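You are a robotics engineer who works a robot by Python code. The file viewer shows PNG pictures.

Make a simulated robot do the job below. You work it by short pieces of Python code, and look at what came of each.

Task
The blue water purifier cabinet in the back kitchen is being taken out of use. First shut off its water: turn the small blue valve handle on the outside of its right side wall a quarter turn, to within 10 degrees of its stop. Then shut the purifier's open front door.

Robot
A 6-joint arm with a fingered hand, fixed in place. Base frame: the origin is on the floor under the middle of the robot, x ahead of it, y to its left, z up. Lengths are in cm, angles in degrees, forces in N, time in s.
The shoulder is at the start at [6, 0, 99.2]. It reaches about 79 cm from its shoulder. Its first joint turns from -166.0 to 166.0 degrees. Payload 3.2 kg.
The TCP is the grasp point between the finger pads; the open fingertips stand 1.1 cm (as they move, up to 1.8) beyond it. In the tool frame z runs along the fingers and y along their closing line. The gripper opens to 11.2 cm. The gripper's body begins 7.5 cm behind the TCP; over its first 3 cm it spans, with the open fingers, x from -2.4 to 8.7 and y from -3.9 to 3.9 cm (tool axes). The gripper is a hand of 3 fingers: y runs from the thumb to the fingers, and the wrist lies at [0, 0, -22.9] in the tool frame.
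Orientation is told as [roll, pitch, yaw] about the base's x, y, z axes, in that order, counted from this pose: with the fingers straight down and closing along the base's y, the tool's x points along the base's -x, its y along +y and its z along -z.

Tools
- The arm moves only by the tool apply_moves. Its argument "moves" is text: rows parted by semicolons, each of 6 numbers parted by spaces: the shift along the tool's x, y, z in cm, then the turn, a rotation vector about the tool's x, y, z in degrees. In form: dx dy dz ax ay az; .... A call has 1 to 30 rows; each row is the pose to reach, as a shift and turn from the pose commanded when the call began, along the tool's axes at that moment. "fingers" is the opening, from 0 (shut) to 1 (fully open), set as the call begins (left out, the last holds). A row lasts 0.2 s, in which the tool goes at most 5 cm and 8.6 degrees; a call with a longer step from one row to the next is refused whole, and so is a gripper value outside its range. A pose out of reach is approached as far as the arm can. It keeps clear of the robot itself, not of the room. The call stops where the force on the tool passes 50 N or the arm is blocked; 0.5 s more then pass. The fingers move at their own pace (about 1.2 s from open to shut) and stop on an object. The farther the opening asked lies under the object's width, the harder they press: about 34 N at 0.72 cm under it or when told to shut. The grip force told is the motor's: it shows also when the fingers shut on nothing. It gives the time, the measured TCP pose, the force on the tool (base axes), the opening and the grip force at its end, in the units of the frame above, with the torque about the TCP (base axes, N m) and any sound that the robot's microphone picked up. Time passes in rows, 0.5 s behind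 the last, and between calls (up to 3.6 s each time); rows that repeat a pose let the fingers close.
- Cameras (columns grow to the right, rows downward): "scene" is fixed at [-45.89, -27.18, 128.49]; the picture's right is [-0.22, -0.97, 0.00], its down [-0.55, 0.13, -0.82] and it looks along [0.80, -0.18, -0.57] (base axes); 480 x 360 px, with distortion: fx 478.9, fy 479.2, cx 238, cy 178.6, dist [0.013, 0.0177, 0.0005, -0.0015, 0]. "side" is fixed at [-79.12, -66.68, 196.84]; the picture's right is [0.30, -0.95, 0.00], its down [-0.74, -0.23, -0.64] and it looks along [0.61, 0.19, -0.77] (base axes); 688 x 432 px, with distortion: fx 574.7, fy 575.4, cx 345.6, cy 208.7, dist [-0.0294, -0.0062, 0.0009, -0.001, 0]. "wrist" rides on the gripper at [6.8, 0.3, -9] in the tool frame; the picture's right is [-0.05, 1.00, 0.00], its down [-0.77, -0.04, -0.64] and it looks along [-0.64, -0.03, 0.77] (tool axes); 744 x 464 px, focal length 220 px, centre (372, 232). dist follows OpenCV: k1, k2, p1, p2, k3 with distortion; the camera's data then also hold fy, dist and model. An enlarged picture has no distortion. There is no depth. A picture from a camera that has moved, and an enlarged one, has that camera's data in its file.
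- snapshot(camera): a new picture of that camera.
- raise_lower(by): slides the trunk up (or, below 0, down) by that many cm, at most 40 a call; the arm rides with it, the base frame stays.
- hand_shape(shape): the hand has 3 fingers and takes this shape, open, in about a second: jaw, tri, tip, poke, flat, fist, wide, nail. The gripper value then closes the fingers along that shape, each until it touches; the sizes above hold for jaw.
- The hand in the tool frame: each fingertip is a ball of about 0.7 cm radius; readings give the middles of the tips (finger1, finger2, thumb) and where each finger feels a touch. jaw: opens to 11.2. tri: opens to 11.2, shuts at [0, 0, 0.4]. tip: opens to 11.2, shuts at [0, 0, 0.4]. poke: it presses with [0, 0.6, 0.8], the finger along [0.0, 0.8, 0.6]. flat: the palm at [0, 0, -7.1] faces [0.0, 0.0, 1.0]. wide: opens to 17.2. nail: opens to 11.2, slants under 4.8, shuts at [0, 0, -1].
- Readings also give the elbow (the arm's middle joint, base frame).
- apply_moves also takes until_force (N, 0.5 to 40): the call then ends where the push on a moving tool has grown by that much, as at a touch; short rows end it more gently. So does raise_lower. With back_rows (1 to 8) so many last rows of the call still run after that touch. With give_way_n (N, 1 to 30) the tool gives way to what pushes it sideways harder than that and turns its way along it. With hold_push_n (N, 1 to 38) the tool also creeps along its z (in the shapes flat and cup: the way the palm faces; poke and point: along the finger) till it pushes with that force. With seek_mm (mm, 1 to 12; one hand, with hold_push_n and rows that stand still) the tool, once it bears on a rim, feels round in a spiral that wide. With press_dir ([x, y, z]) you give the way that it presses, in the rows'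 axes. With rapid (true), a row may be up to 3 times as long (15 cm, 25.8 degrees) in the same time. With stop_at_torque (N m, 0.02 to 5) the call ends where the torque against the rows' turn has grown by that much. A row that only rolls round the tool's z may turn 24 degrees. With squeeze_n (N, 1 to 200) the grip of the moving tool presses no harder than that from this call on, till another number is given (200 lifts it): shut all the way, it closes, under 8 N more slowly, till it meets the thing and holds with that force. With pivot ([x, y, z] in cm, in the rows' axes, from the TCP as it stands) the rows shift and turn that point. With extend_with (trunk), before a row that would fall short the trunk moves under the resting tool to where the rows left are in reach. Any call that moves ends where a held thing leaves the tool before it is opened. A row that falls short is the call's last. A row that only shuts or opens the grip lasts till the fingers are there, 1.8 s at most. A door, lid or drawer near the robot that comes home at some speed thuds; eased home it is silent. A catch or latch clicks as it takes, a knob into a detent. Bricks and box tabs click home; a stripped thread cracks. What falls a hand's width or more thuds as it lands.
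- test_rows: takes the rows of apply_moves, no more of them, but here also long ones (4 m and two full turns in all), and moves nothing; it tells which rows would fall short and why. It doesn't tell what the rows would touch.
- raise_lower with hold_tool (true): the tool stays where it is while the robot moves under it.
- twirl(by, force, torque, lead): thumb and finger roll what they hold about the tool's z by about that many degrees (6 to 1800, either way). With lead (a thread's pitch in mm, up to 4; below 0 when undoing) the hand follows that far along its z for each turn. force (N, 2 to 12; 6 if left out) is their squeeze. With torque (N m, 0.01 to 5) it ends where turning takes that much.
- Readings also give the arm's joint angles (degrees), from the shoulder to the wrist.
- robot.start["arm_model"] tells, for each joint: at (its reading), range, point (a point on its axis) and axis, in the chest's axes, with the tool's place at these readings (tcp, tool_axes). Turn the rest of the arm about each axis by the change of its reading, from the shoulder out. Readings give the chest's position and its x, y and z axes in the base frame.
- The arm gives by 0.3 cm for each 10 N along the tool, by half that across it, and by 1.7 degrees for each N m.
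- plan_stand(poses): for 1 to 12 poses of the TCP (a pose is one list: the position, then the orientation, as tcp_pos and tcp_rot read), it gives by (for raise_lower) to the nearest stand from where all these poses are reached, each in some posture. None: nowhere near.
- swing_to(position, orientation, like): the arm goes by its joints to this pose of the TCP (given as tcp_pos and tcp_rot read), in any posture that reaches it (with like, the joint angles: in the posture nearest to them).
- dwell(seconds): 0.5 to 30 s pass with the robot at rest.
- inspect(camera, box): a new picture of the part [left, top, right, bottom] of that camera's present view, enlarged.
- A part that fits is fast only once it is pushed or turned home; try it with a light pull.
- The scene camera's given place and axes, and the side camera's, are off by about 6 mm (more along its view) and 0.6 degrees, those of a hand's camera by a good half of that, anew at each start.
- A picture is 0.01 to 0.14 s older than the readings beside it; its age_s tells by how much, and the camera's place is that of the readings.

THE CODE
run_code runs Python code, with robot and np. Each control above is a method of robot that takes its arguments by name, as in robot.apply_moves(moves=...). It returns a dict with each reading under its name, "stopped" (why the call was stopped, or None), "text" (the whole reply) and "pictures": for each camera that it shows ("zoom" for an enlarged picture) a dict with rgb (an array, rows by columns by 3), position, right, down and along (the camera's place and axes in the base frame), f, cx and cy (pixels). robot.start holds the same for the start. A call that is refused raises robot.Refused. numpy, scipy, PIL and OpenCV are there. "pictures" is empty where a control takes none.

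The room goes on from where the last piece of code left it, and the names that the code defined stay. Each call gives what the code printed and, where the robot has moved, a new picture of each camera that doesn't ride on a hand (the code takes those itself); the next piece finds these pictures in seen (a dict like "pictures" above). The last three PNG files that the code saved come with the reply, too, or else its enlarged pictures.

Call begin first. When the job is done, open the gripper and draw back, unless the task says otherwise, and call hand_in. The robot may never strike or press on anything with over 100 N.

Request:
begin()

```text
The code runs in /workdir/runs/start0.
t: 0.0
tcp_pos: [41.68, -20.64, 84.6]
tcp_rot: [0.0, 0.0, 0.0]
contact_force: [0.4, 0.1, -0.4]
wrist_torque: [-0.01, 0.0, -0.01]
opening: 11.2
finger_force: 0.0
shape: jaw
fingertips: [[1.02, 6.25, 0.52], [-0.99, 6.2, 0.43], [0.02, -6.32, 0.43]]
joint angles: [30.1, 33.7, 0.0, 97.1, -15.3, 57.5, -135.4]
elbow: [22.52, -9.58, 121.88]
trunk travel left (down, up): [-47.5, 11.5]
chest position: [0.01, -0.09, 99.21]
chest axes: [[1.0, 0.0004, 0.0], [-0.0004, 1.0, 0.0], [0.0, 0.0, 1.0]]
at 0 s; pictures: scene, side
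```

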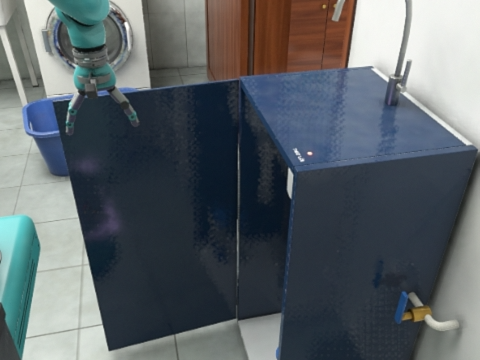

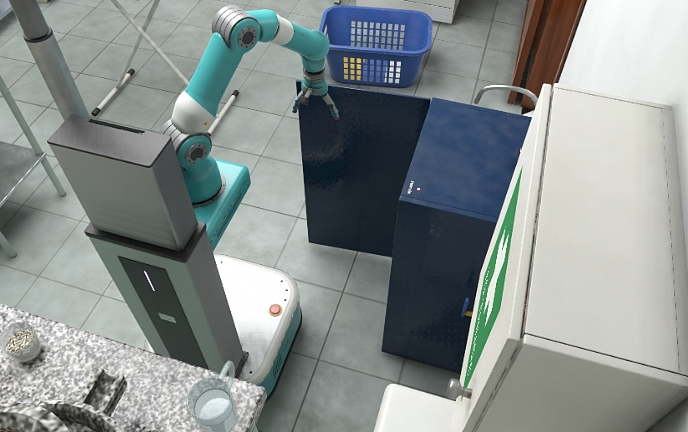

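```python
import numpy as np
from PIL import Image
print(robot.start.keys())
for k,v in robot.start.items():
    if k not in('pictures','text'): print(k,v)
for k,v in robot.start['pictures'].items():
    print(k,{a:b for a,b in v.items() if a!='rgb'})
r=robot.inspect(camera='scene',box=[380,265,480,345]); z1=r['pictures']['zoom']; print(r['text'])
print({a:b for a,b in z1.items() if a!='rgb'})
Image.fromarray(z1['rgb']).save('a.png')
r=robot.inspect(camera='side',box=[420,270,510,340]); z2=r['pictures']['zoom']
Image.fromarray(z2['rgb']).save('b.png')
r=robot.snapshot(camera='wrist'); w0=r['pictures']['wrist']
print({a:b for a,b in w0.items() if a!='rgb'})
Image.fromarray(w0['rgb']).save('c.png')
```

```text
dict_keys(['stopped', 'text', 't', 'tcp_pos', 'tcp_rot', 'contact_force', 'wrist_torque', 'opening', 'finger_force', 'shape', 'fingertips', 'joint angles', 'elbow', 'trunk travel left (down, up)', 'chest position', 'chest axes', 'pictures', 'arm_model'])
stopped None
t 0.0
tcp_pos [41.68, -20.64, 84.6]
tcp_rot [0.0, 0.0, 0.0]
contact_force [0.4, 0.1, -0.4]
wrist_torque [-0.01, 0.0, -0.01]
opening 11.2
finger_force 0.0
shape jaw
fingertips [[1.02, 6.25, 0.52], [-0.99, 6.2, 0.43], [0.02, -6.32, 0.43]]
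joint angles [30.1, 33.7, 0.0, 97.1, -15.3, 57.5, -135.4]
elbow [22.52, -9.58, 121.88]
trunk travel left (down, up) [-47.5, 11.5]
chest position [0.01, -0.09, 99.21]
chest axes [[1.0, 0.0004, 0.0], [-0.0004, 1.0, 0.0], [0.0, 0.0, 1.0]]
arm_model {'at': [30.07, 33.66, 0.0, 97.07, -15.31, 57.52, -135.43], 'range': [[-164.0, 164.0], [-84.0, 118.0], [0.0, 0.0], [2.0, 147.0], [-164.0, 164.0], [-164.0, 164.0], [-172.0, 172.0]], 'point': [[6.0, 0.0, -15.22], [6.0, 0.0, 0.01], [10.26, -2.47, 7.39], [22.63, -9.63, 22.74], [30.03, -13.91, 19.86], [41.68, -20.66, 8.27], [41.68, -20.66, 1.27]], 'axis': [[0.0, 0.0, -1.0], [0.5011, 0.8654, 0.0], [0.0, 0.0, 0.0], [0.5011, 0.8654, 0.0], [0.6558, -0.3797, -0.6525], [0.6174, 0.6076, -0.4996], [0.0006, 0.0004, -1.0]], 'slides': [False, False, False, False, False, False, False], 'tcp': [41.69, -20.65, -14.61], 'tool_axes': [[-1.0, 0.0004, -0.0006], [0.0004, 1.0, 0.0004], [0.0006, 0.0004, -1.0]]}
scene {'position': array([-45.89, -27.18, 128.49]), 'right': array([-0.224 , -0.9746,  0.    ]), 'down': array([-0.552 ,  0.1269, -0.8242]), 'along': array([ 0.8032, -0.1846, -0.5664]), 'f': 478.9, 'cx': 238.0, 'cy': 178.6, 'fy': 479.2, 'dist': array([ 0.013 ,  0.0177,  0.0005, -0.0015,  0.    ]), 'model': 'radial', 'age_s': 0.092}
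wrist {'position': array([ 34.96, -20.29,  93.46]), 'right': array([ 4.670e-02,  9.989e-01, -3.000e-04]), 'down': array([ 0.7707, -0.0359,  0.6361]), 'along': array([ 0.6354, -0.0299, -0.7716]), 'f': 219.5, 'cx': 372.0, 'cy': 232.0, 'age_s': 0.093}
side {'position': array([-79.12, -66.68, 196.84]), 'right': array([ 0.297 , -0.9549,  0.    ]), 'down': array([-0.7373, -0.2293, -0.6354]), 'along': array([ 0.6067,  0.1887, -0.7722]), 'f': 574.7, 'cx': 345.6, 'cy': 208.7, 'fy': 575.4, 'dist': array([-0.0294, -0.0062,  0.0009, -0.001 ,  0.    ]), 'model': 'radial', 'age_s': 0.101}
4.49 times; it has an f, cx and cy of its own
{'position': array([-45.89, -27.18, 128.49]), 'right': array([-0.224 , -0.9746,  0.    ]), 'down': array([-0.552 ,  0.1269, -0.8242]), 'along': array([ 0.8032, -0.1846, -0.5664]), 'f': 2151.0, 'cx': -610.6, 'cy': -386.1, 'age_s': 0.092}
{'position': array([ 34.96, -20.29,  93.46]), 'right': array([ 4.670e-02,  9.989e-01, -3.000e-04]), 'down': array([ 0.7707, -0.0359,  0.6361]), 'along': array([ 0.6354, -0.0299, -0.7716]), 'f': 219.5, 'cx': 372.0, 'cy': 232.0, 'age_s': 0.093}
at 0 s; pictures: a.png, b.png, c.png
```

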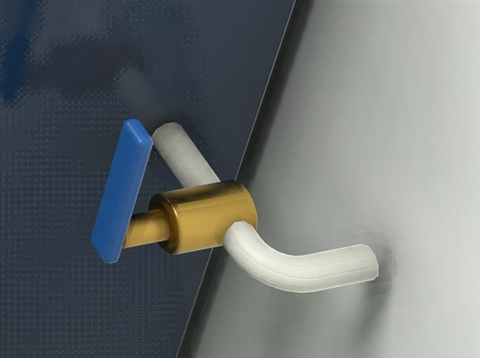

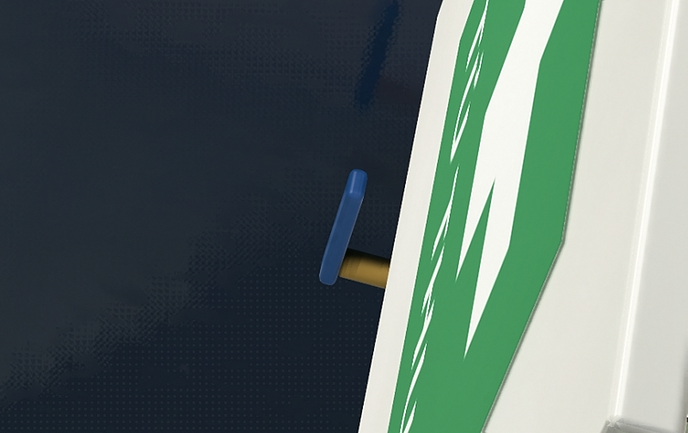

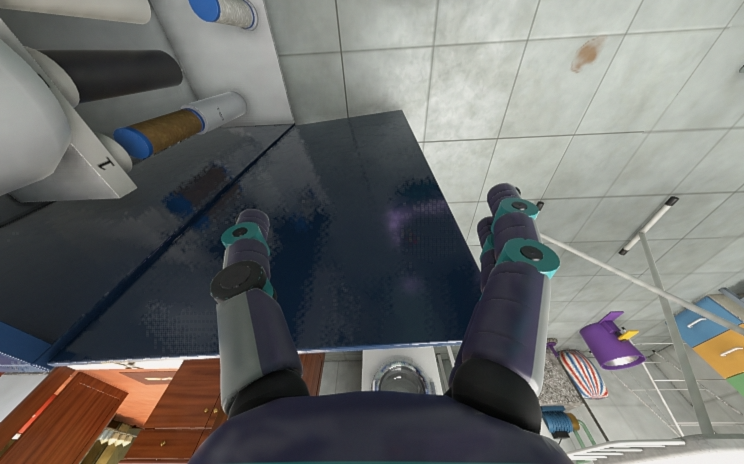

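```python
import cv2
from scipy.spatial.transform import Rotation as Rot
np.set_printoptions(precision=2,suppress=True)
def ray(c,u,v):
    fy=c.get('fy',c['f'])
    if 'dist' in c and c['dist'] is not None:
        K=np.array([[c['f'],0,c['cx']],[0,fy,c['cy']],[0,0,1.]])
        p=cv2.undistortPoints(np.array([[[u,v]]],float),K,np.array(c['dist'],float))[0,0]
    else: p=[(u-c['cx'])/c['f'],(v-c['cy'])/fy]
    d=np.array(c['along'])+p[0]*np.array(c['right'])+p[1]*np.array(c['down'])
    return np.array(c['position'],float),d/np.linalg.norm(d)
def tri(*obs):
    A=np.zeros((3,3));b=np.zeros(3);rs=[]
    for c,u,v in obs:
        o,d=ray(c,u,v);M=np.eye(3)-np.outer(d,d);A+=M;b+=M@o;rs.append((o,M))
    p=np.linalg.solve(A,b)
    return p,np.array([np.linalg.norm(M@(p-o)) for o,M in rs])
def onz(c,u,v,z):
    o,d=ray(c,u,v);return o+d*(z-o[2])/d[2]
def proj(c,p):
    q=np.array(p,float)-c['position'];x=q@c['right'];y=q@c['down'];z=q@c['along']
    x/=z;y/=z
    if 'dist' in c:
        k1,k2,p1,p2,k3=c['dist'];r2=x*x+y*y;f=1+k1*r2+k2*r2*r2
        x,y=x*f+2*p1*x*y+p2*(r2+2*x*x),y*f+p1*(r2+2*y*y)+2*p2*x*y
    return np.array([c['cx']+c['f']*x,c['cy']+c.get('fy',c['f'])*y])
S=robot.start['pictures']['scene'];D=robot.start['pictures']['side']
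print('handle top',tri((z1,134,123),(z2,357,173)))
print('handle bot',tri((z1,105,257),(z2,327,281)))
print('cab front near top',tri((S,296,168),(D,399,199)))
print('cab front far top',tri((S,241,78),(D,432,98)))
print('door free top',tri((S,53,101),(D,297,81)))
print('door free bot',tri((S,109,350),(D,309,242),(w0,402,110)))
print('door hinge bot',tri((S,237,319),(w0,295,124)))
print('door hinge top',tri((S,239,81),(D,430,99),(w0,49,362)))
print('near front bottom', onz(D,382,351,0))
Image.fromarray(S['rgb']).resize((1440,1080),Image.LANCZOS).save('a.png')
Image.fromarray(D['rgb']).resize((1376,864),Image.LANCZOS).save('b.png')
```

```text
handle top (array([ 11.52, -74.75,  54.82]), array([0.12, 0.12]))
handle bot (array([ 10.91, -74.86,  46.12]), array([0.27, 0.27]))
cab front near top (array([ 15.93, -51.32,  85.25]), array([0.24, 0.24]))
cab front far top (array([ 58.08, -51.53,  84.2 ]), array([0.36, 0.36]))
door free top (array([53.4 , -9.83, 84.6 ]), array([0.16, 0.16]))
door free bot (array([52.37, -9.64,  1.72]), array([0.39, 0.06, 0.33]))
door hinge bot (array([ 55.07, -50.46,   1.84]), array([0.46, 0.46]))
door hinge top (array([ 55.75, -50.92,  85.15]), array([0.88, 0.61, 0.37]))
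near front bottom [ 14.68 -51.59   0.  ]
at 0 s; pictures: a.png, b.png
```

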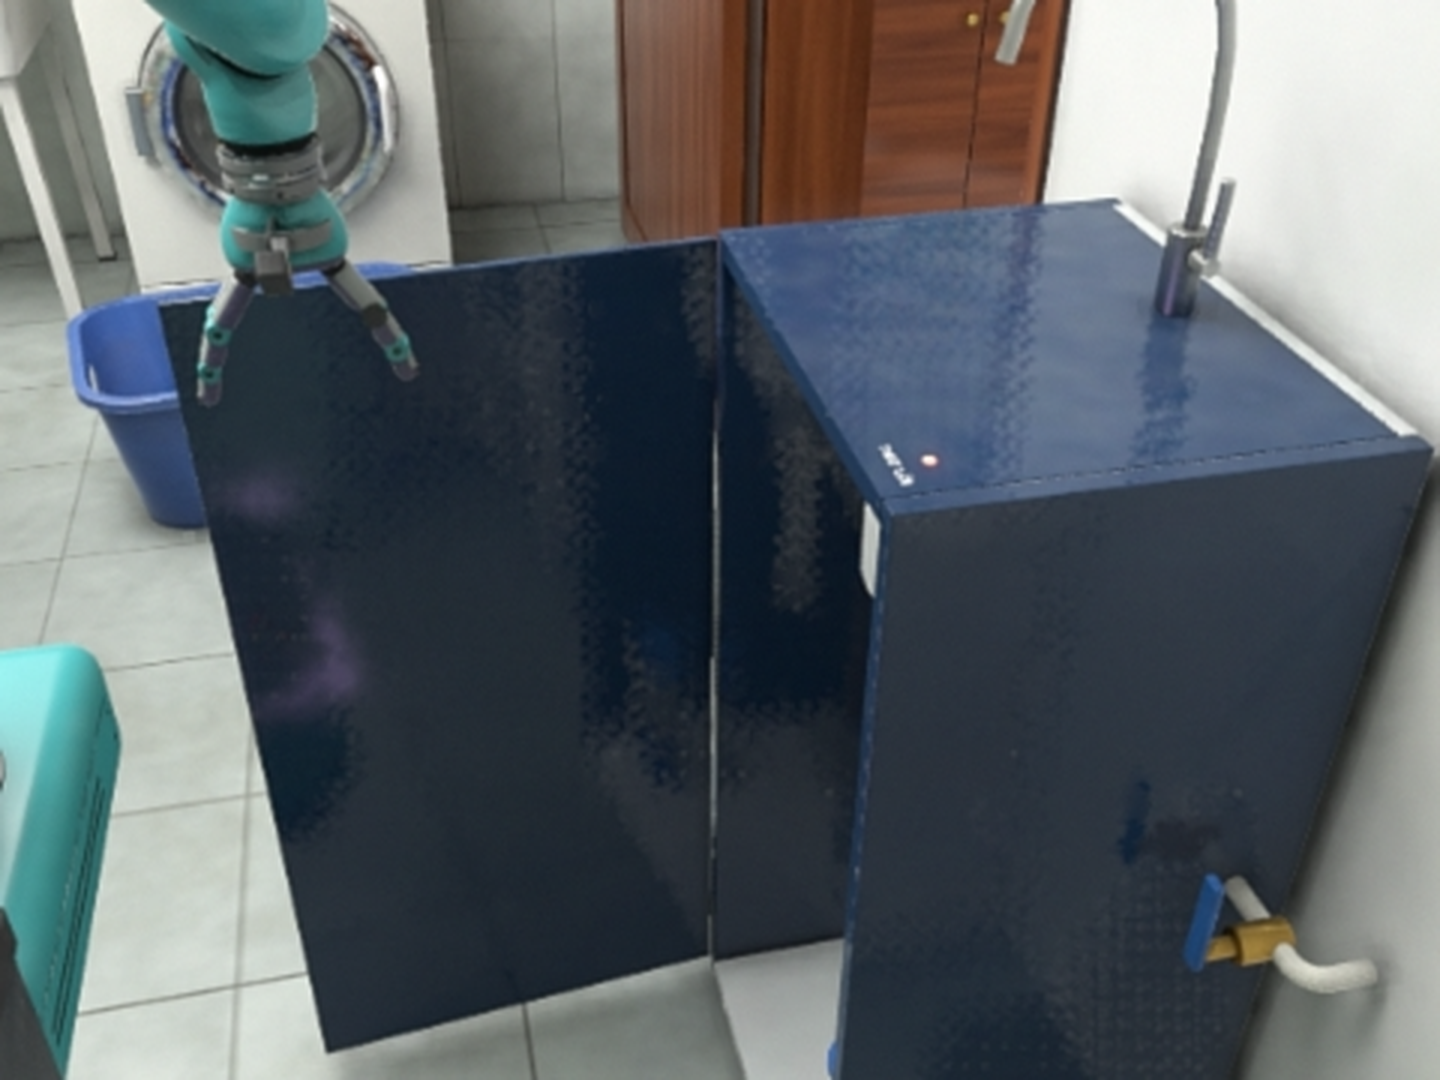

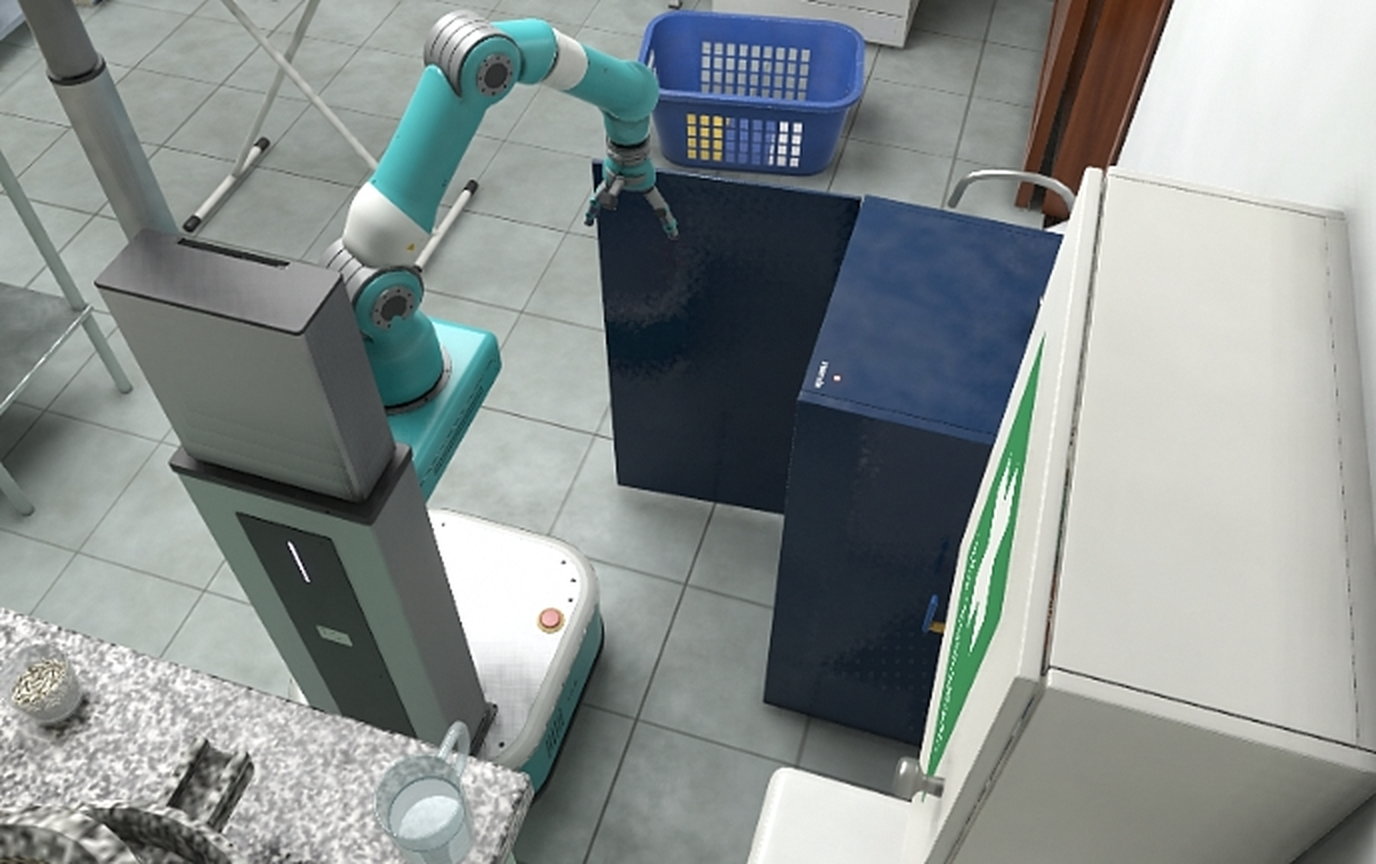

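```python
from scipy.optimize import least_squares
R0=np.diag([-1.,1,-1])
def RfromRPY(rpy): return Rot.from_euler('xyz',rpy,degrees=True).as_matrix()@R0
def RPY(R): return Rot.from_matrix(R@R0.T).as_euler('xyz',degrees=True)
AM=robot.start['arm_model']
def fk(q,cz):
    T=np.eye(4);pts=[]
    for i in range(7):
        p=np.array(AM['point'][i]);pts.append((T@np.r_[p,1])[:3])
        a=np.array(AM['axis'][i])
        if np.linalg.norm(a)<.5: continue
        a=a/np.linalg.norm(a)
        Ri=Rot.from_rotvec(a*np.radians(q[i]-AM['at'][i])).as_matrix()
        Ti=np.eye(4);Ti[:3,:3]=Ri;Ti[:3,3]=p-Ri@p;T=T@Ti
    off=np.array([0,0,cz])
    return (T@np.r_[AM['tcp'],1])[:3]+off,T[:3,:3]@np.array(AM['tool_axes']).T,np.array(pts)+off
idx=[0,1,3,4,5,6]
def ik(p,R,cz,q0):
    def full(x):
        q=np.zeros(7);q[idx]=x;return q
    def f(x):
        pp,RR,_=fk(full(x),cz);return np.r_[pp-p,30*Rot.from_matrix(RR@R.T).as_rotvec()]
    rg=np.array(AM['range'])[idx]
    s=least_squares(f,np.clip(np.array(q0,float)[idx],rg[:,0]+.1,rg[:,1]-.1),bounds=(rg[:,0],rg[:,1]))
    return full(s.x),np.linalg.norm(s.fun)
def frame(z,xhint):
    z=np.array(z,float);z/=np.linalg.norm(z);x=np.array(xhint,float);x-=z*(x@z);x/=np.linalg.norm(x)
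    return np.c_[x,np.cross(z,x),z]
Rv=frame([0,-1,0],[0,0,1]);print(RPY(Rv))
rng=np.random.default_rng(0)
def alliks(p,R,cz,n=25):
    sols=[]
    for k in range(n):
        q0=[rng.uniform(*r) if r[1]>r[0] else 0 for r in AM['range']]
        q,e=ik(np.array(p,float),R,cz,q0)
        if e<.05 and not any(np.abs(q-s).max()<1 for s in sols): sols.append(q)
    return sols
for cz in (53,60,68):
    for ang in (0,45,90):
        Ry=Rot.from_euler('y',-ang,degrees=True).as_matrix()
        p=np.array([11,-75.5,47.5])+Ry@np.array([0,0,4.5])
        print(cz,ang,alliks(p,Ry@Rv,cz,12))
for x in (15,16): 
    o,d=ray(z1,165,135);print('pipe in wall',o+d*(x-o[0])/d[0])
print('back top corner',onz(S,477,150,85),onz(S,372,67,85),onz(S,296,170,85),onz(S,241,77,85))
```

```text
solution.py:74: UserWarning: Gimbal lock detected. Setting third angle to zero since it is not possible to uniquely determine all angles.
[-90.  90.   0.]
53 0 [array([ 84.56,  66.18,   0.  ,  53.17,  19.84, -34.56,  89.27])]
53 45 [array([ 88.01,  67.15,   0.  ,  54.16,  13.16, -36.4 , 141.07])]
53 90 [array([  89.45,   71.18,    0.  ,   52.91,   11.19,  -39.59, -170.62])]
60 0 [array([ 84.56,  75.48,   0.  ,  49.36,  20.03, -40.89,  92.8 ])]
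60 45 [array([ 88.01,  76.94,   0.  ,  49.29,  14.27, -42.15, 143.19])]
60 90 [array([  89.45,   82.33,    0.  ,   44.85,   12.12,  -43.23, -169.52])]
68 0 [array([ 84.56,  90.75,   0.  ,  34.3 ,  20.05, -41.14,  92.93])]
68 45 [array([ 88.01,  93.27,   0.  ,  31.83,  14.  , -40.83, 142.71])]
68 90 []
pipe in wall [ 15.   -79.44  49.25]
pipe in wall [ 16.   -80.3   47.95]
back top corner [ 15.03 -84.15  85.  ] [ 55.   -83.69  85.  ] [ 16.08 -51.22  85.  ] [ 56.12 -51.35  85.  ]
at 0 s; pictures: none, as the robot has not moved
```

```python
import warnings; warnings.filterwarnings('ignore')
last=robot.start
def pose(r=None):
    r=r or last
    return np.array(r['tcp_pos'],float),RfromRPY(r['tcp_rot'])
def show(r):
    global last;last=r
    print({k:r.get(k) for k in ('t','stopped','tcp_pos','tcp_rot','contact_force','wrist_torque','opening','finger_force','joint angles','elbow','chest position')})
    extra=[l for l in r['text'].split('\n') if not any(l.startswith(k) for k in ('t:','tcp_','contact_force','wrist_torque','opening','finger_force','joint angles','elbow','chest','trunk travel','shape','fingertips'))]
    if extra: print(extra)
    return r
def rows_for(wps,p0=None,R0_=None):
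    if p0 is None: p0,R0_=pose()
    out=[]
    for p,R in wps:
        d=R0_.T@(np.array(p)-p0);a=Rot.from_matrix(R0_.T@R).as_rotvec(degrees=True)
        out.append(' '.join('%.3f'%v for v in np.r_[d,a]))
    return '; '.join(out)
def line(pa,Ra,pb,Rb,step=3,astep=6):
    pb=np.array(pb,float);rv=Rot.from_matrix(Rb@Ra.T).as_rotvec()
    n=int(max(1,np.ceil(np.linalg.norm(pb-pa)/step),np.ceil(np.degrees(np.linalg.norm(rv))/astep)))
    return [(pa+(pb-pa)*k/n,Rot.from_rotvec(rv*k/n).as_matrix()@Ra) for k in range(1,n+1)]
def goto(p,R=None,step=3,astep=6,test=False,**kw):
    pa,Ra=pose()
    if R is None:R=Ra
    w=line(pa,Ra,p,R,step,astep);assert len(w)<=30,len(w)
    m=rows_for(w)
    if test: print(robot.test_rows(moves=m)['text']);return
    return show(robot.apply_moves(moves=m,**kw))
def snap(name='c.png',cam='wrist',scale=1):
    c=robot.snapshot(camera=cam)['pictures'][cam]
    im=Image.fromarray(c['rgb'])
    if scale!=1: im=im.resize((int(im.width*scale),int(im.height*scale)),Image.LANCZOS)
    im.save(name);return c
def zoom(cam,box,name):
    c=robot.inspect(camera=cam,box=[int(b) for b in box])['pictures']['zoom'];Image.fromarray(c['rgb']).save(name);return c
p,R=pose();w=[]
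for k in range(1,16):
    Rz=Rot.from_euler('z',-4.4*k,degrees=True).as_matrix()
    w.append((np.array([6,0,0])+Rz@(p-[6,0,0])+[0,0,5*min(1,k/5)],Rz@R))
m=rows_for(w);print(robot.test_rows(moves=m)['text'])
show(robot.apply_moves(moves=m))
w1=snap()
```

```text
every row is in reach
fingertips at the last pose, as now bent (base frame): [[6.9, -37.6, 89.1], [7.7, -39.4, 89.1], [-4.1, -43.5, 89.2]]
{'t': 3.5, 'stopped': None, 'tcp_pos': [1.73, -40.98, 89.58], 'tcp_rot': [0.2, 0.0, -65.9], 'contact_force': [0.7, 0.1, -0.7], 'wrist_torque': [0.05, 0.01, -0.03], 'opening': 11.2, 'finger_force': 0.0, 'joint angles': [96.2, 29.0, 0.0, 93.2, -18.4, 68.1, -139.1], 'elbow': [3.99, -17.25, 123.39], 'chest position': [0.02, -0.09, 99.21]}
["joints allow a turn about the tool's z of: [310.0, -30.0]"]
at 4 s; pictures: scene, side, c.png
```

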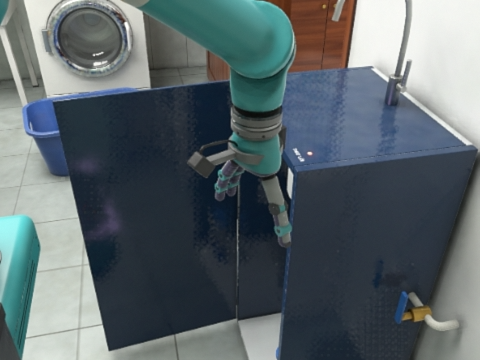

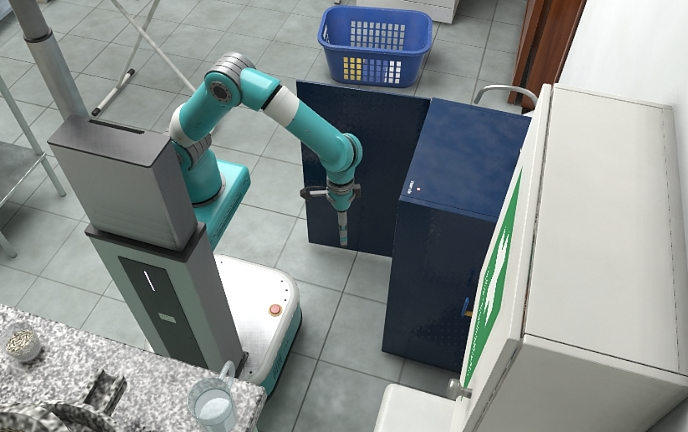

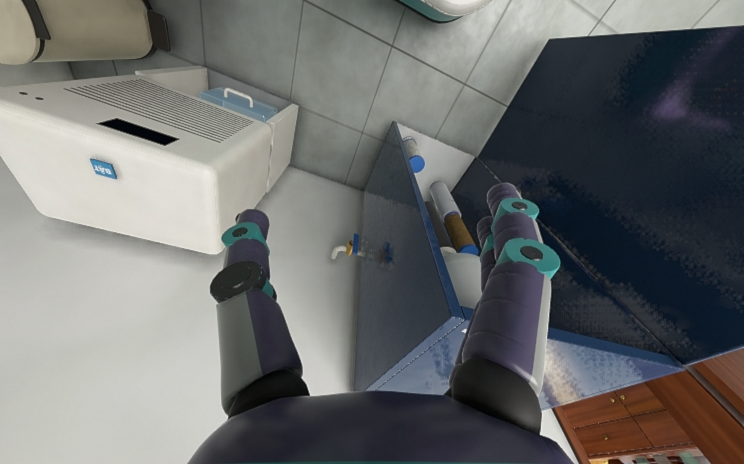

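```python
print('dehum',tri((w1,214,168),(D,388,386)))
print('cab near front top',tri((w1,468,319),(S,296,170),(D,399,199)))
print('cab near front bottom',onz(w1,392,122,0),onz(w1,364,190,0), 'wall', onz(w1,290,166,0))
print('dehum bottom',onz(w1,298,105,0),onz(w1,290,163,0))
print('door free bot',tri((S,109,350),(w1,549,39),(w0,402,110)))
z3=zoom('wrist',[310,215,410,280],'a.png')
for cz in (99.2,85,70,60):
  for ang in (0,30):
    Rt=frame([0,-np.cos(np.radians(ang)),-np.sin(np.radians(ang))],[0,0,1])
    print(cz,ang,alliks([2,-60,cz-10],Rt,cz,25))
```

```text
dehum (array([-21.94, -60.37,  59.54]), array([0.49, 0.49]))
cab near front top (array([ 15.95, -51.24,  85.71]), array([1.03, 0.54, 0.58]))
cab near front bottom [ 15.4 -52.4   0. ] [ 15.48 -85.98   0.  ] wall [-20.86 -86.82   0.  ]
dehum bottom [-21.58 -60.35   0.  ] [-21.07 -85.36   0.  ]
door free bot (array([52.54, -9.78,  1.81]), array([0.56, 0.49, 0.28]))
99.2 0 [array([  96.16,   55.58,    0.  ,  107.08,  148.35,   86.47, -113.27]), array([ 96.13,  55.58,   0.  , 107.1 ,  18.77, -86.5 , 117.1 ])]
99.2 30 [array([ 95.67,  40.76,   0.  , 102.03,  -5.76, -26.82, 105.53]), array([ 95.7 ,  40.76,   0.  , 102.01, 160.57,  26.8 , -88.01])]
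85 0 [array([ 96.13,  55.58,   0.  , 107.1 ,  18.77, -86.5 , 117.1 ]), array([  96.16,   55.58,    0.  ,  107.08,  148.35,   86.47, -113.27])]
85 30 [array([ 95.7 ,  40.76,   0.  , 102.01, 160.57,  26.8 , -88.01]), array([ 95.67,  40.76,   0.  , 102.03,  -5.76, -26.82, 105.53])]
70 0 [array([ 96.13,  55.58,   0.  , 107.1 ,  18.77, -86.5 , 117.1 ]), array([  96.16,   55.58,    0.  ,  107.08,  148.35,   86.47, -113.27])]
70 30 [array([ 95.67,  40.76,   0.  , 102.03,  -5.76, -26.82, 105.53]), array([ 95.7 ,  40.76,   0.  , 102.01, 160.57,  26.8 , -88.01])]
60 0 [array([ 96.13,  55.58,   0.  , 107.1 ,  18.77, -86.5 , 117.1 ]), array([  96.16,   55.58,    0.  ,  107.08,  148.35,   86.47, -113.27])]
60 30 [array([ 95.67,  40.76,   0.  , 102.03,  -5.76, -26.82, 105.53])]
at 4 s; pictures: a.png
```

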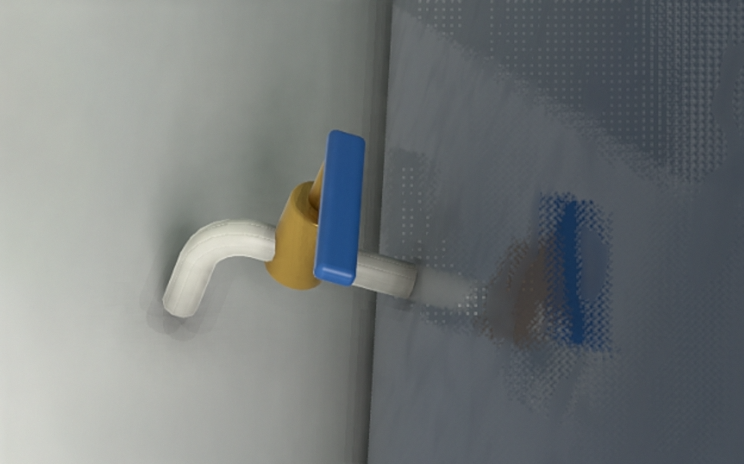

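```python
print('top front edge mid',tri((z1,133,121),(z2,357,172),(z3,335,277)))
print('bottom',tri((z1,103,257),(z2,325,282),(z3,347,133)))
print('pipe in wall',tri((z1,165,135),(z3,415,281)))
print('pipe in back wall',tri((z1,372,262),(z3,178,308)))
Rt=frame([0,-np.cos(np.radians(25)),-np.sin(np.radians(25))],[0,0,1])
pt=np.array([1,-58,94.])
q1,e=ik(pt,Rt,99.2,[95.67,40.76,0,102.03,-5.76,-26.82,105.53]);print(q1,e)
q0=np.array(last['joint angles'])
for s in np.linspace(0,1,7):
    p,R,P=fk(q0+(q1-q0)*s,99.2);print(p,p+R@[8.7,0,-9],P[5])
show(robot.swing_to(position=list(pt),orientation=list(RPY(Rt)),like=list(q1)))
w2=snap()
```

```text
top front edge mid (array([ 10.31, -74.38,  56.85]), array([0.78, 0.31, 0.57]))
bottom (array([ 10.14, -74.67,  47.79]), array([0.73, 0.53, 0.85]))
pipe in wall (array([ 15.01, -79.65,  50.18]), array([0.78, 0.78]))
pipe in back wall (array([  5.92, -84.64,  50.52]), array([0.76, 0.76]))
[ 97.63  32.83   0.   109.32  -6.75 -32.19 108.27] 2.50981750099395e-12
[  1.65 -40.9   89.5 ] [ -1.94 -32.99  98.51] [  1.55 -40.98 112.38]
[  0.15 -44.56  88.33] [  2.15 -34.56  95.59] [  1.42 -40.55 110.82]
[ -0.77 -48.18  88.01] [  6.02 -39.29  93.62] [  1.31 -40.04 109.29]
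[ -1.12 -51.53  88.51] [  8.24 -45.6   94.35] [  1.21 -39.46 107.81]
[ -0.91 -54.4   89.76] [  7.98 -51.03  97.91] [  1.13 -38.8  106.38]
[ -0.19 -56.6   91.64] [  5.26 -53.71 102.54] [  1.06 -38.06 105.  ]
[  1. -58.  94.] [  1.   -53.52 105.69] [  1.01 -37.26 103.67]
{'t': 7.7, 'stopped': None, 'tcp_pos': [1.07, -57.94, 93.99], 'tcp_rot': [0.1, 64.8, 90.0], 'contact_force': [-0.4, 0.4, 0.3], 'wrist_torque': [-0.02, 0.04, 0.0], 'opening': 11.2, 'finger_force': 0.0, 'joint angles': [97.5, 32.8, 0.0, 109.3, -6.5, -31.8, 107.9], 'elbow': [3.64, -18.9, 122.37], 'chest position': [0.0, -0.09, 99.21]}
at 8 s; pictures: scene, side, c.png
```

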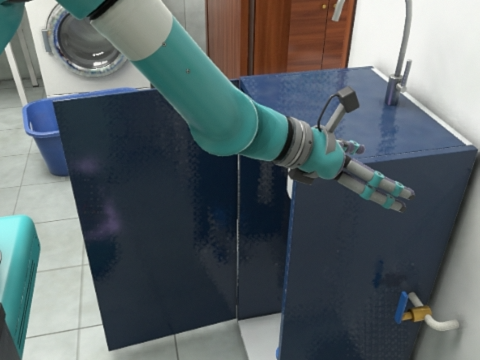

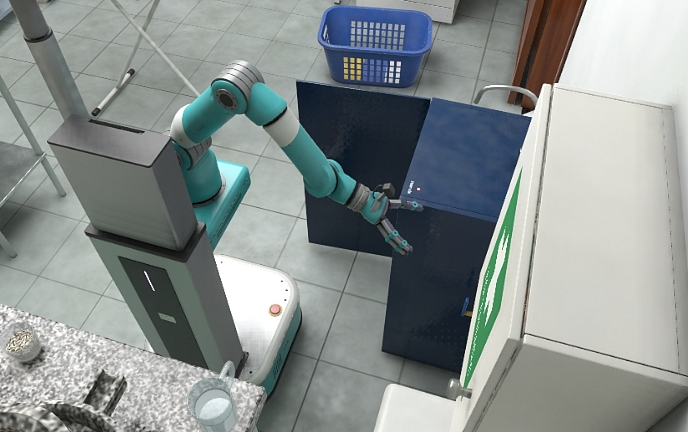

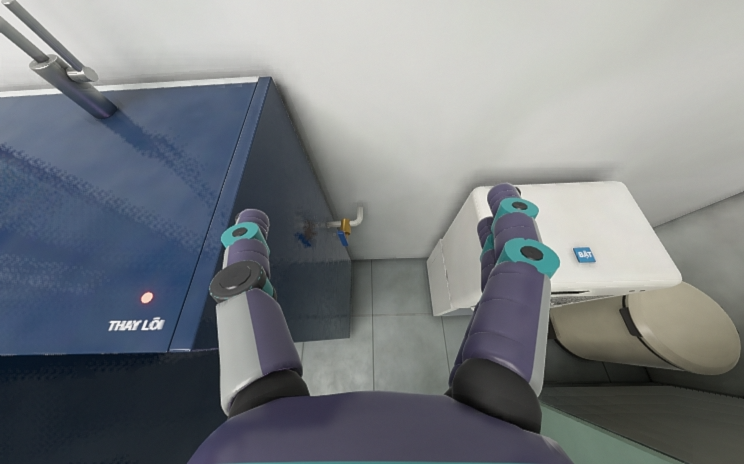

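```python
show(robot.raise_lower(by=-18))
z4=zoom('wrist',[280,150,400,225],'a.png')
show(robot.raise_lower(by=-18))
w3=snap()
```

```text
{'t': 10.4, 'stopped': None, 'tcp_pos': [1.05, -58.08, 76.1], 'tcp_rot': [0.3, 64.8, 90.2], 'contact_force': [0.4, 0.0, -0.1], 'wrist_torque': [0.01, -0.01, 0.0], 'opening': 11.2, 'finger_force': 0.0, 'joint angles': [97.6, 32.8, 0.0, 109.1, -6.8, -31.7, 108.0], 'elbow': [3.33, -18.81, 104.3], 'chest position': [-0.04, -0.09, 81.24]}
{'t': 13.1, 'stopped': None, 'tcp_pos': [0.97, -57.93, 58.03], 'tcp_rot': [0.3, 64.8, 90.2], 'contact_force': [-0.7, -0.2, 0.7], 'wrist_torque': [-0.01, 0.02, -0.03], 'opening': 11.2, 'finger_force': 0.0, 'joint angles': [97.6, 32.7, 0.0, 109.3, -6.7, -31.7, 108.0], 'elbow': [3.67, -18.71, 86.27], 'chest position': [0.06, -0.09, 63.23]}
at 13 s; pictures: scene, side, a.png, c.png
```

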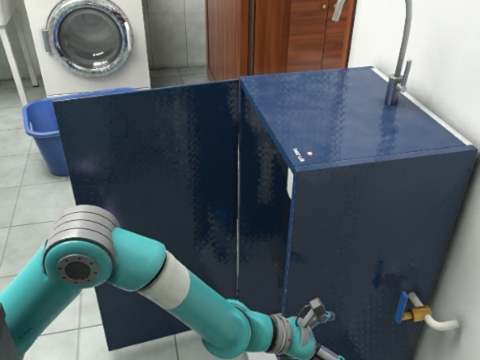

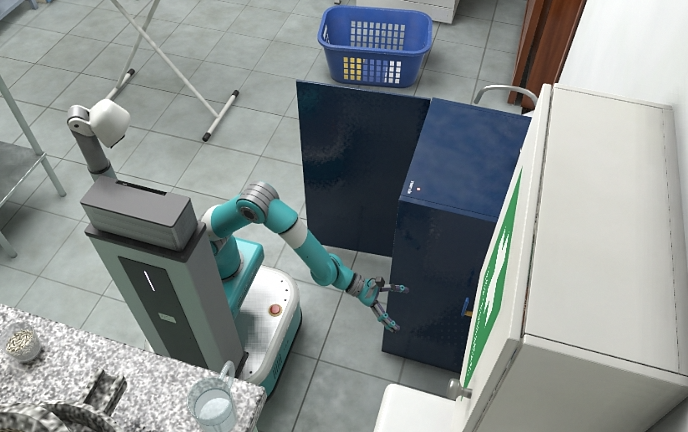

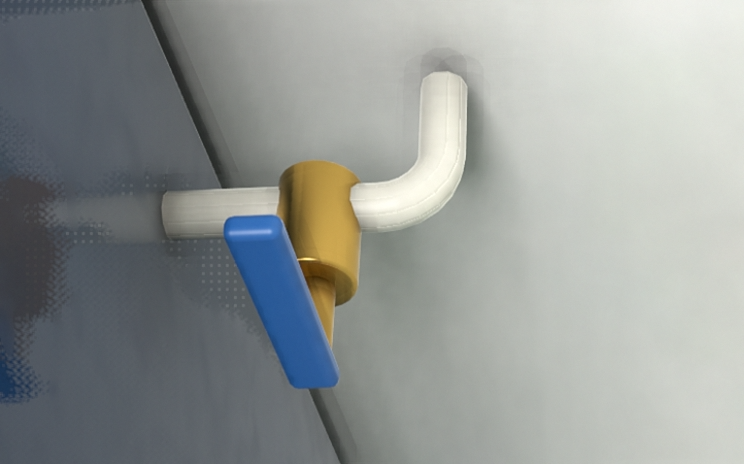

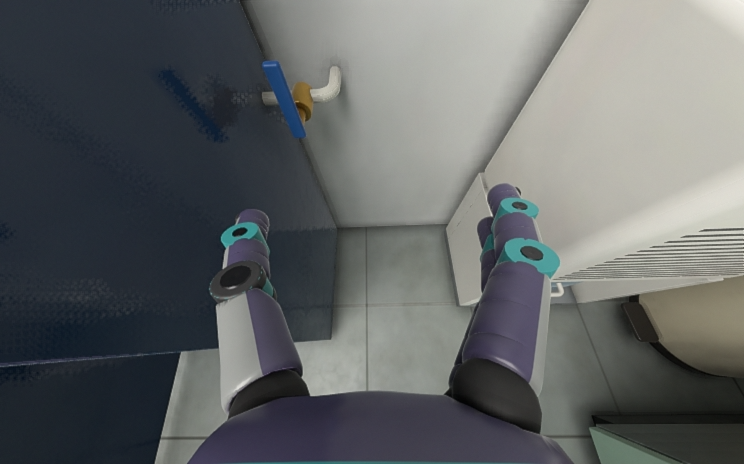

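```python
z5=zoom('wrist',[230,45,390,145],'a.png')
def toolR(yaw,pitch):
    y,p=np.radians([yaw,pitch])
    return frame([np.sin(y)*np.cos(p),-np.cos(y)*np.cos(p),-np.sin(p)],[0,0,1])
show(robot.raise_lower(by=-6))
goto([5,-66,52],toolR(8,5),step=2,astep=4)
w4=snap()
u,v=proj(w4,[10.3,-76,52]);z6=zoom('wrist',[u-88,v-55,u+88,v+55],'b.png')
```

```text
{'t': 14.4, 'stopped': None, 'tcp_pos': [1.01, -57.97, 52.11], 'tcp_rot': [0.3, 64.8, 90.2], 'contact_force': [0.7, 0.0, -0.5], 'wrist_torque': [0.02, 0.0, -0.03], 'opening': 11.2, 'finger_force': 0.0, 'joint angles': [97.6, 32.7, 0.0, 109.2, -6.8, -31.7, 108.0], 'elbow': [3.57, -18.46, 80.22], 'chest position': [-0.01, 0.0, 57.25]}
{'t': 16.0, 'stopped': None, 'tcp_pos': [5.13, -65.98, 51.79], 'tcp_rot': [-0.7, 85.3, 97.1], 'contact_force': [0.4, 0.0, 0.0], 'wrist_torque': [-0.01, 0.0, -0.03], 'opening': 11.2, 'finger_force': 0.1, 'joint angles': [95.4, 51.8, 0.0, 91.9, -1.7, -58.6, 116.0], 'elbow': [3.59, -25.32, 72.68], 'chest position': [-0.01, 0.0, 57.25]}
["joints allow a turn about the tool's z of: [50.0, -280.0]"]
at 16 s; pictures: scene, side, a.png, c.png, b.png
```

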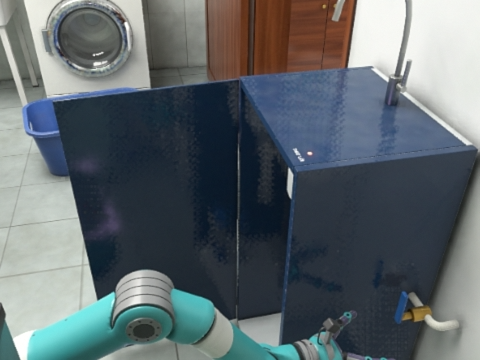

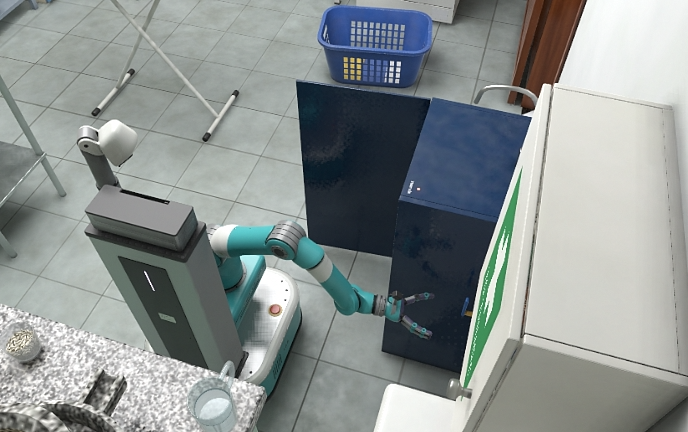

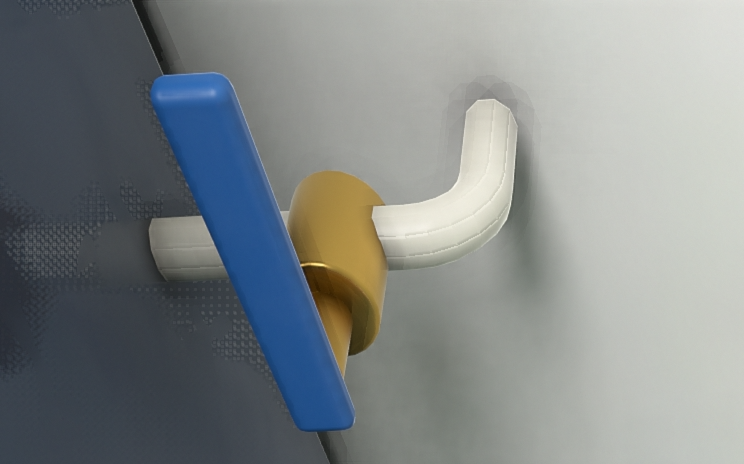

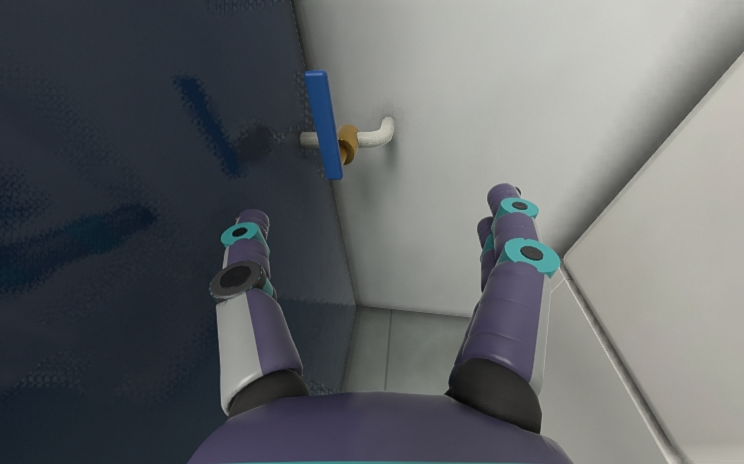

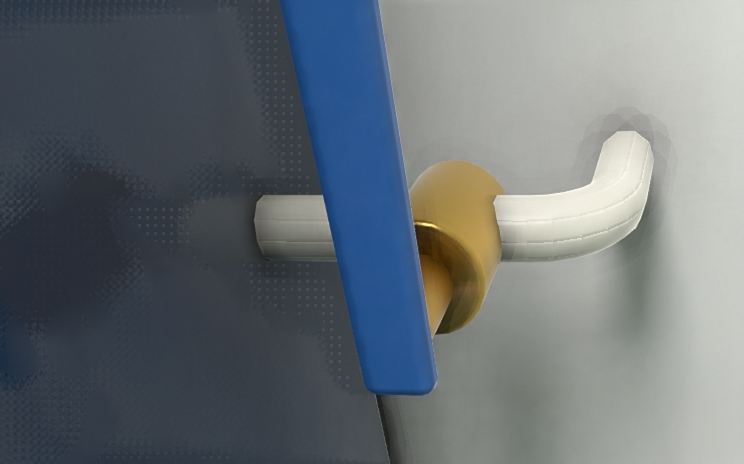

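```python
z7=zoom('wrist',[230,55,440,186],'a.png')
print('top front mid',tri((z3,335,274),(z4,251,233),(z5,187,95),(w4,315,74)))
print('bottom front mid',tri((z3,347,132),(z4,312,387),(z5,326,429),(z6,400,393)))
print('pipe in wall',tri((z3,414,281),(z4,166,214),(z5,156,248),(z6,258,228)))
print('pipe in back wall',tri((z3,179,305),(z4,444,82),(z5,491,115),(z6,627,150)))
def ony(c,u,v,y):
    o,d=ray(c,u,v);return o+d*(y-o[1])/d[1]
for u,v in ((305,72),(326,72),(328,179),(342,179)):print(ony(w4,u,v,-74.6))
print('cab bottom back',onz(w4,356,305,0),onz(w3,338,228,0),onz(w3,331,339,0))
```

```text
top front mid (array([ 10.02, -74.97,  56.88]), array([0.31, 0.22, 0.08, 0.08]))
bottom front mid (array([ 10.01, -74.86,  48.92]), array([0.3 , 0.17, 0.09, 0.07]))
pipe in wall (array([ 15.16, -80.93,  50.08]), array([0.39, 0.35, 0.1 , 0.09]))
pipe in back wall (array([  5.9 , -85.67,  50.48]), array([0.42, 0.28, 0.11, 0.03]))
[ 10.5  -74.6   57.13]
[  9.07 -74.6   57.08]
[ 10.5  -74.6   49.14]
[  9.17 -74.6   49.18]
cab bottom back [ 15.35 -87.33   0.  ] [ 14.69 -87.     0.  ] [ 15.14 -52.3    0.  ]
at 16 s; pictures: a.png
```

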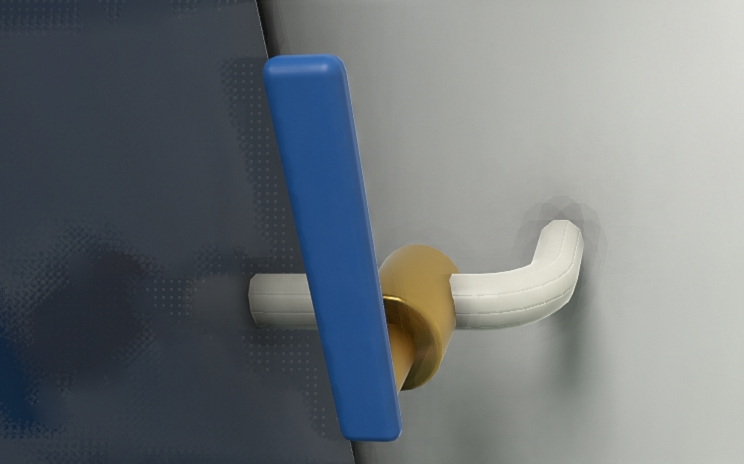

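```python
r=show(robot.apply_moves(moves='0 0 0 0 0 0;0 0 0 0 0 0;0 0 0 0 0 0',fingers=0.42));print(r['fingertips'])
w5=snap()
PV=np.array([10.0,-75.3,50.0])
def Ry(a): return Rot.from_euler('y',-a,degrees=True).as_matrix()
for cz in (53,57.25,62):
  for yaw,pitch in ((4,5),(0,10),(8,15),(8,0)):
    q=np.array(last['joint angles']);out=[]
    for ang in (0,30,60,75,90):
        p=PV+Ry(ang)@np.array([0,-0.5,5.0]);R=Ry(ang)@toolR(yaw,pitch)
        q,e=ik(p,R,cz,q);out.append((ang,q[3].round(),q[4].round(),q[5].round(),q[6].round(),round(e,1)))
    print(cz,yaw,pitch,[tuple(float(x) for x in o) for o in out])
```

```text
{'t': 18.6, 'stopped': None, 'tcp_pos': [5.1, -65.95, 51.78], 'tcp_rot': [-0.8, 85.3, 97.1], 'contact_force': [-0.2, 0.5, 0.8], 'wrist_torque': [-0.01, -0.03, -0.01], 'opening': 4.62, 'finger_force': 0.1, 'joint angles': [95.4, 51.8, 0.0, 91.9, -1.7, -58.7, 116.0], 'elbow': [3.59, -25.32, 72.68], 'chest position': [-0.01, 0.0, 57.25]}
['mean force: [0.17, -0.03, 0.03]', "joints allow a turn about the tool's z of: [50.0, -280.0]"]
[[0.96, 3.0, 0.42], [-1.0, 2.96, 0.42], [-0.02, -3.08, 0.36]]
53 4 5 [(0.0, 51.0, 1.0, -20.0, 99.0, 0.0), (30.0, 52.0, -10.0, -27.0, 143.0, 0.0), (60.0, 52.0, -6.0, -36.0, 172.0, 0.6), (75.0, 48.0, 8.0, -34.0, 172.0, 3.4), (90.0, 2.0, 12.0, -10.0, 172.0, 4.3)]
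53 0 10 [(0.0, 47.0, 29.0, -11.0, 68.0, 0.0), (30.0, 49.0, 152.0, 16.0, -41.0, 0.0), (60.0, 50.0, 139.0, 27.0, -6.0, 0.0), (75.0, 49.0, 139.0, 33.0, 6.0, 0.0), (90.0, 49.0, 141.0, 38.0, 16.0, 0.0)]
53 8 15 [(0.0, 44.0, -80.0, -8.0, 172.0, 0.4), (30.0, 50.0, -44.0, -25.0, 172.0, 1.2), (60.0, 57.0, -10.0, -38.0, 172.0, 5.3), (75.0, 47.0, 4.0, -34.0, 172.0, 8.1), (90.0, 2.0, 12.0, -13.0, 172.0, 8.9)]
53 8 0 [(0.0, 51.0, -9.0, -30.0, 112.0, 0.0), (30.0, 51.0, -6.0, -38.0, 143.0, 0.0), (60.0, 51.0, 2.0, -44.0, 170.0, 0.0), (75.0, 45.0, 13.0, -42.0, 172.0, 2.2), (90.0, 2.0, 17.0, -18.0, 172.0, 2.8)]
57.25 4 5 [(0.0, 52.0, 3.0, -26.0, 100.0, 0.0), (30.0, 52.0, -6.0, -33.0, 141.0, 0.0), (60.0, 50.0, -4.0, -40.0, 172.0, 0.5), (75.0, 44.0, 9.0, -37.0, 172.0, 3.5), (90.0, 2.0, 15.0, -15.0, 172.0, 4.3)]
57.25 0 10 [(0.0, 49.0, 21.0, -17.0, 79.0, 0.0), (30.0, 51.0, -12.0, -21.0, 142.0, 0.0), (60.0, 53.0, -9.0, -32.0, 172.0, 1.8), (75.0, 47.0, 5.0, -30.0, 172.0, 4.9), (90.0, 2.0, 11.0, -7.0, 172.0, 6.2)]
57.25 8 15 [(0.0, 45.0, -51.0, -10.0, 144.0, 0.0), (30.0, 47.0, -44.0, -27.0, 172.0, 0.4), (60.0, 55.0, -9.0, -41.0, 172.0, 5.0), (75.0, 42.0, 4.0, -36.0, 172.0, 8.2), (90.0, 2.0, 13.0, -17.0, 172.0, 9.1)]
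57.25 8 0 [(0.0, 51.0, -5.0, -35.0, 111.0, 0.0), (30.0, 50.0, -3.0, -42.0, 143.0, 0.0), (60.0, 48.0, 3.0, -47.0, 170.0, 0.0), (75.0, 38.0, 14.0, -43.0, 172.0, 2.4), (90.0, 2.0, 19.0, -23.0, 172.0, 2.6)]
62 4 5 [(0.0, 50.0, 5.0, -31.0, 101.0, 0.0), (30.0, 49.0, -4.0, -37.0, 140.0, 0.0), (60.0, 46.0, -3.0, -43.0, 172.0, 0.4), (75.0, 29.0, 8.0, -34.0, 172.0, 3.6), (90.0, 2.0, 17.0, -20.0, 172.0, 4.4)]
62 0 10 [(0.0, 49.0, 18.0, -23.0, 85.0, 0.0), (30.0, 50.0, -8.0, -26.0, 139.0, 0.0), (60.0, 49.0, -8.0, -36.0, 172.0, 1.6), (75.0, 40.0, 6.0, -32.0, 172.0, 5.0), (90.0, 2.0, 13.0, -12.0, 172.0, 6.2)]
62 8 15 [(0.0, 46.0, -29.0, -14.0, 124.0, 0.0), (30.0, 44.0, -40.0, -30.0, 169.0, 0.0), (60.0, 51.0, -8.0, -44.0, 172.0, 4.9), (75.0, 2.0, -0.0, -21.0, 172.0, 8.1), (90.0, 2.0, 15.0, -22.0, 172.0, 9.3)]
62 8 0 [(0.0, 48.0, -3.0, -39.0, 111.0, 0.0), (30.0, 46.0, -1.0, -45.0, 142.0, 0.0), (60.0, 41.0, 4.0, -49.0, 170.0, 0.0), (75.0, 2.0, 6.0, -27.0, 172.0, 1.6), (90.0, 2.0, 22.0, -27.0, 172.0, 2.6)]
at 19 s; pictures: scene, side, c.png
```

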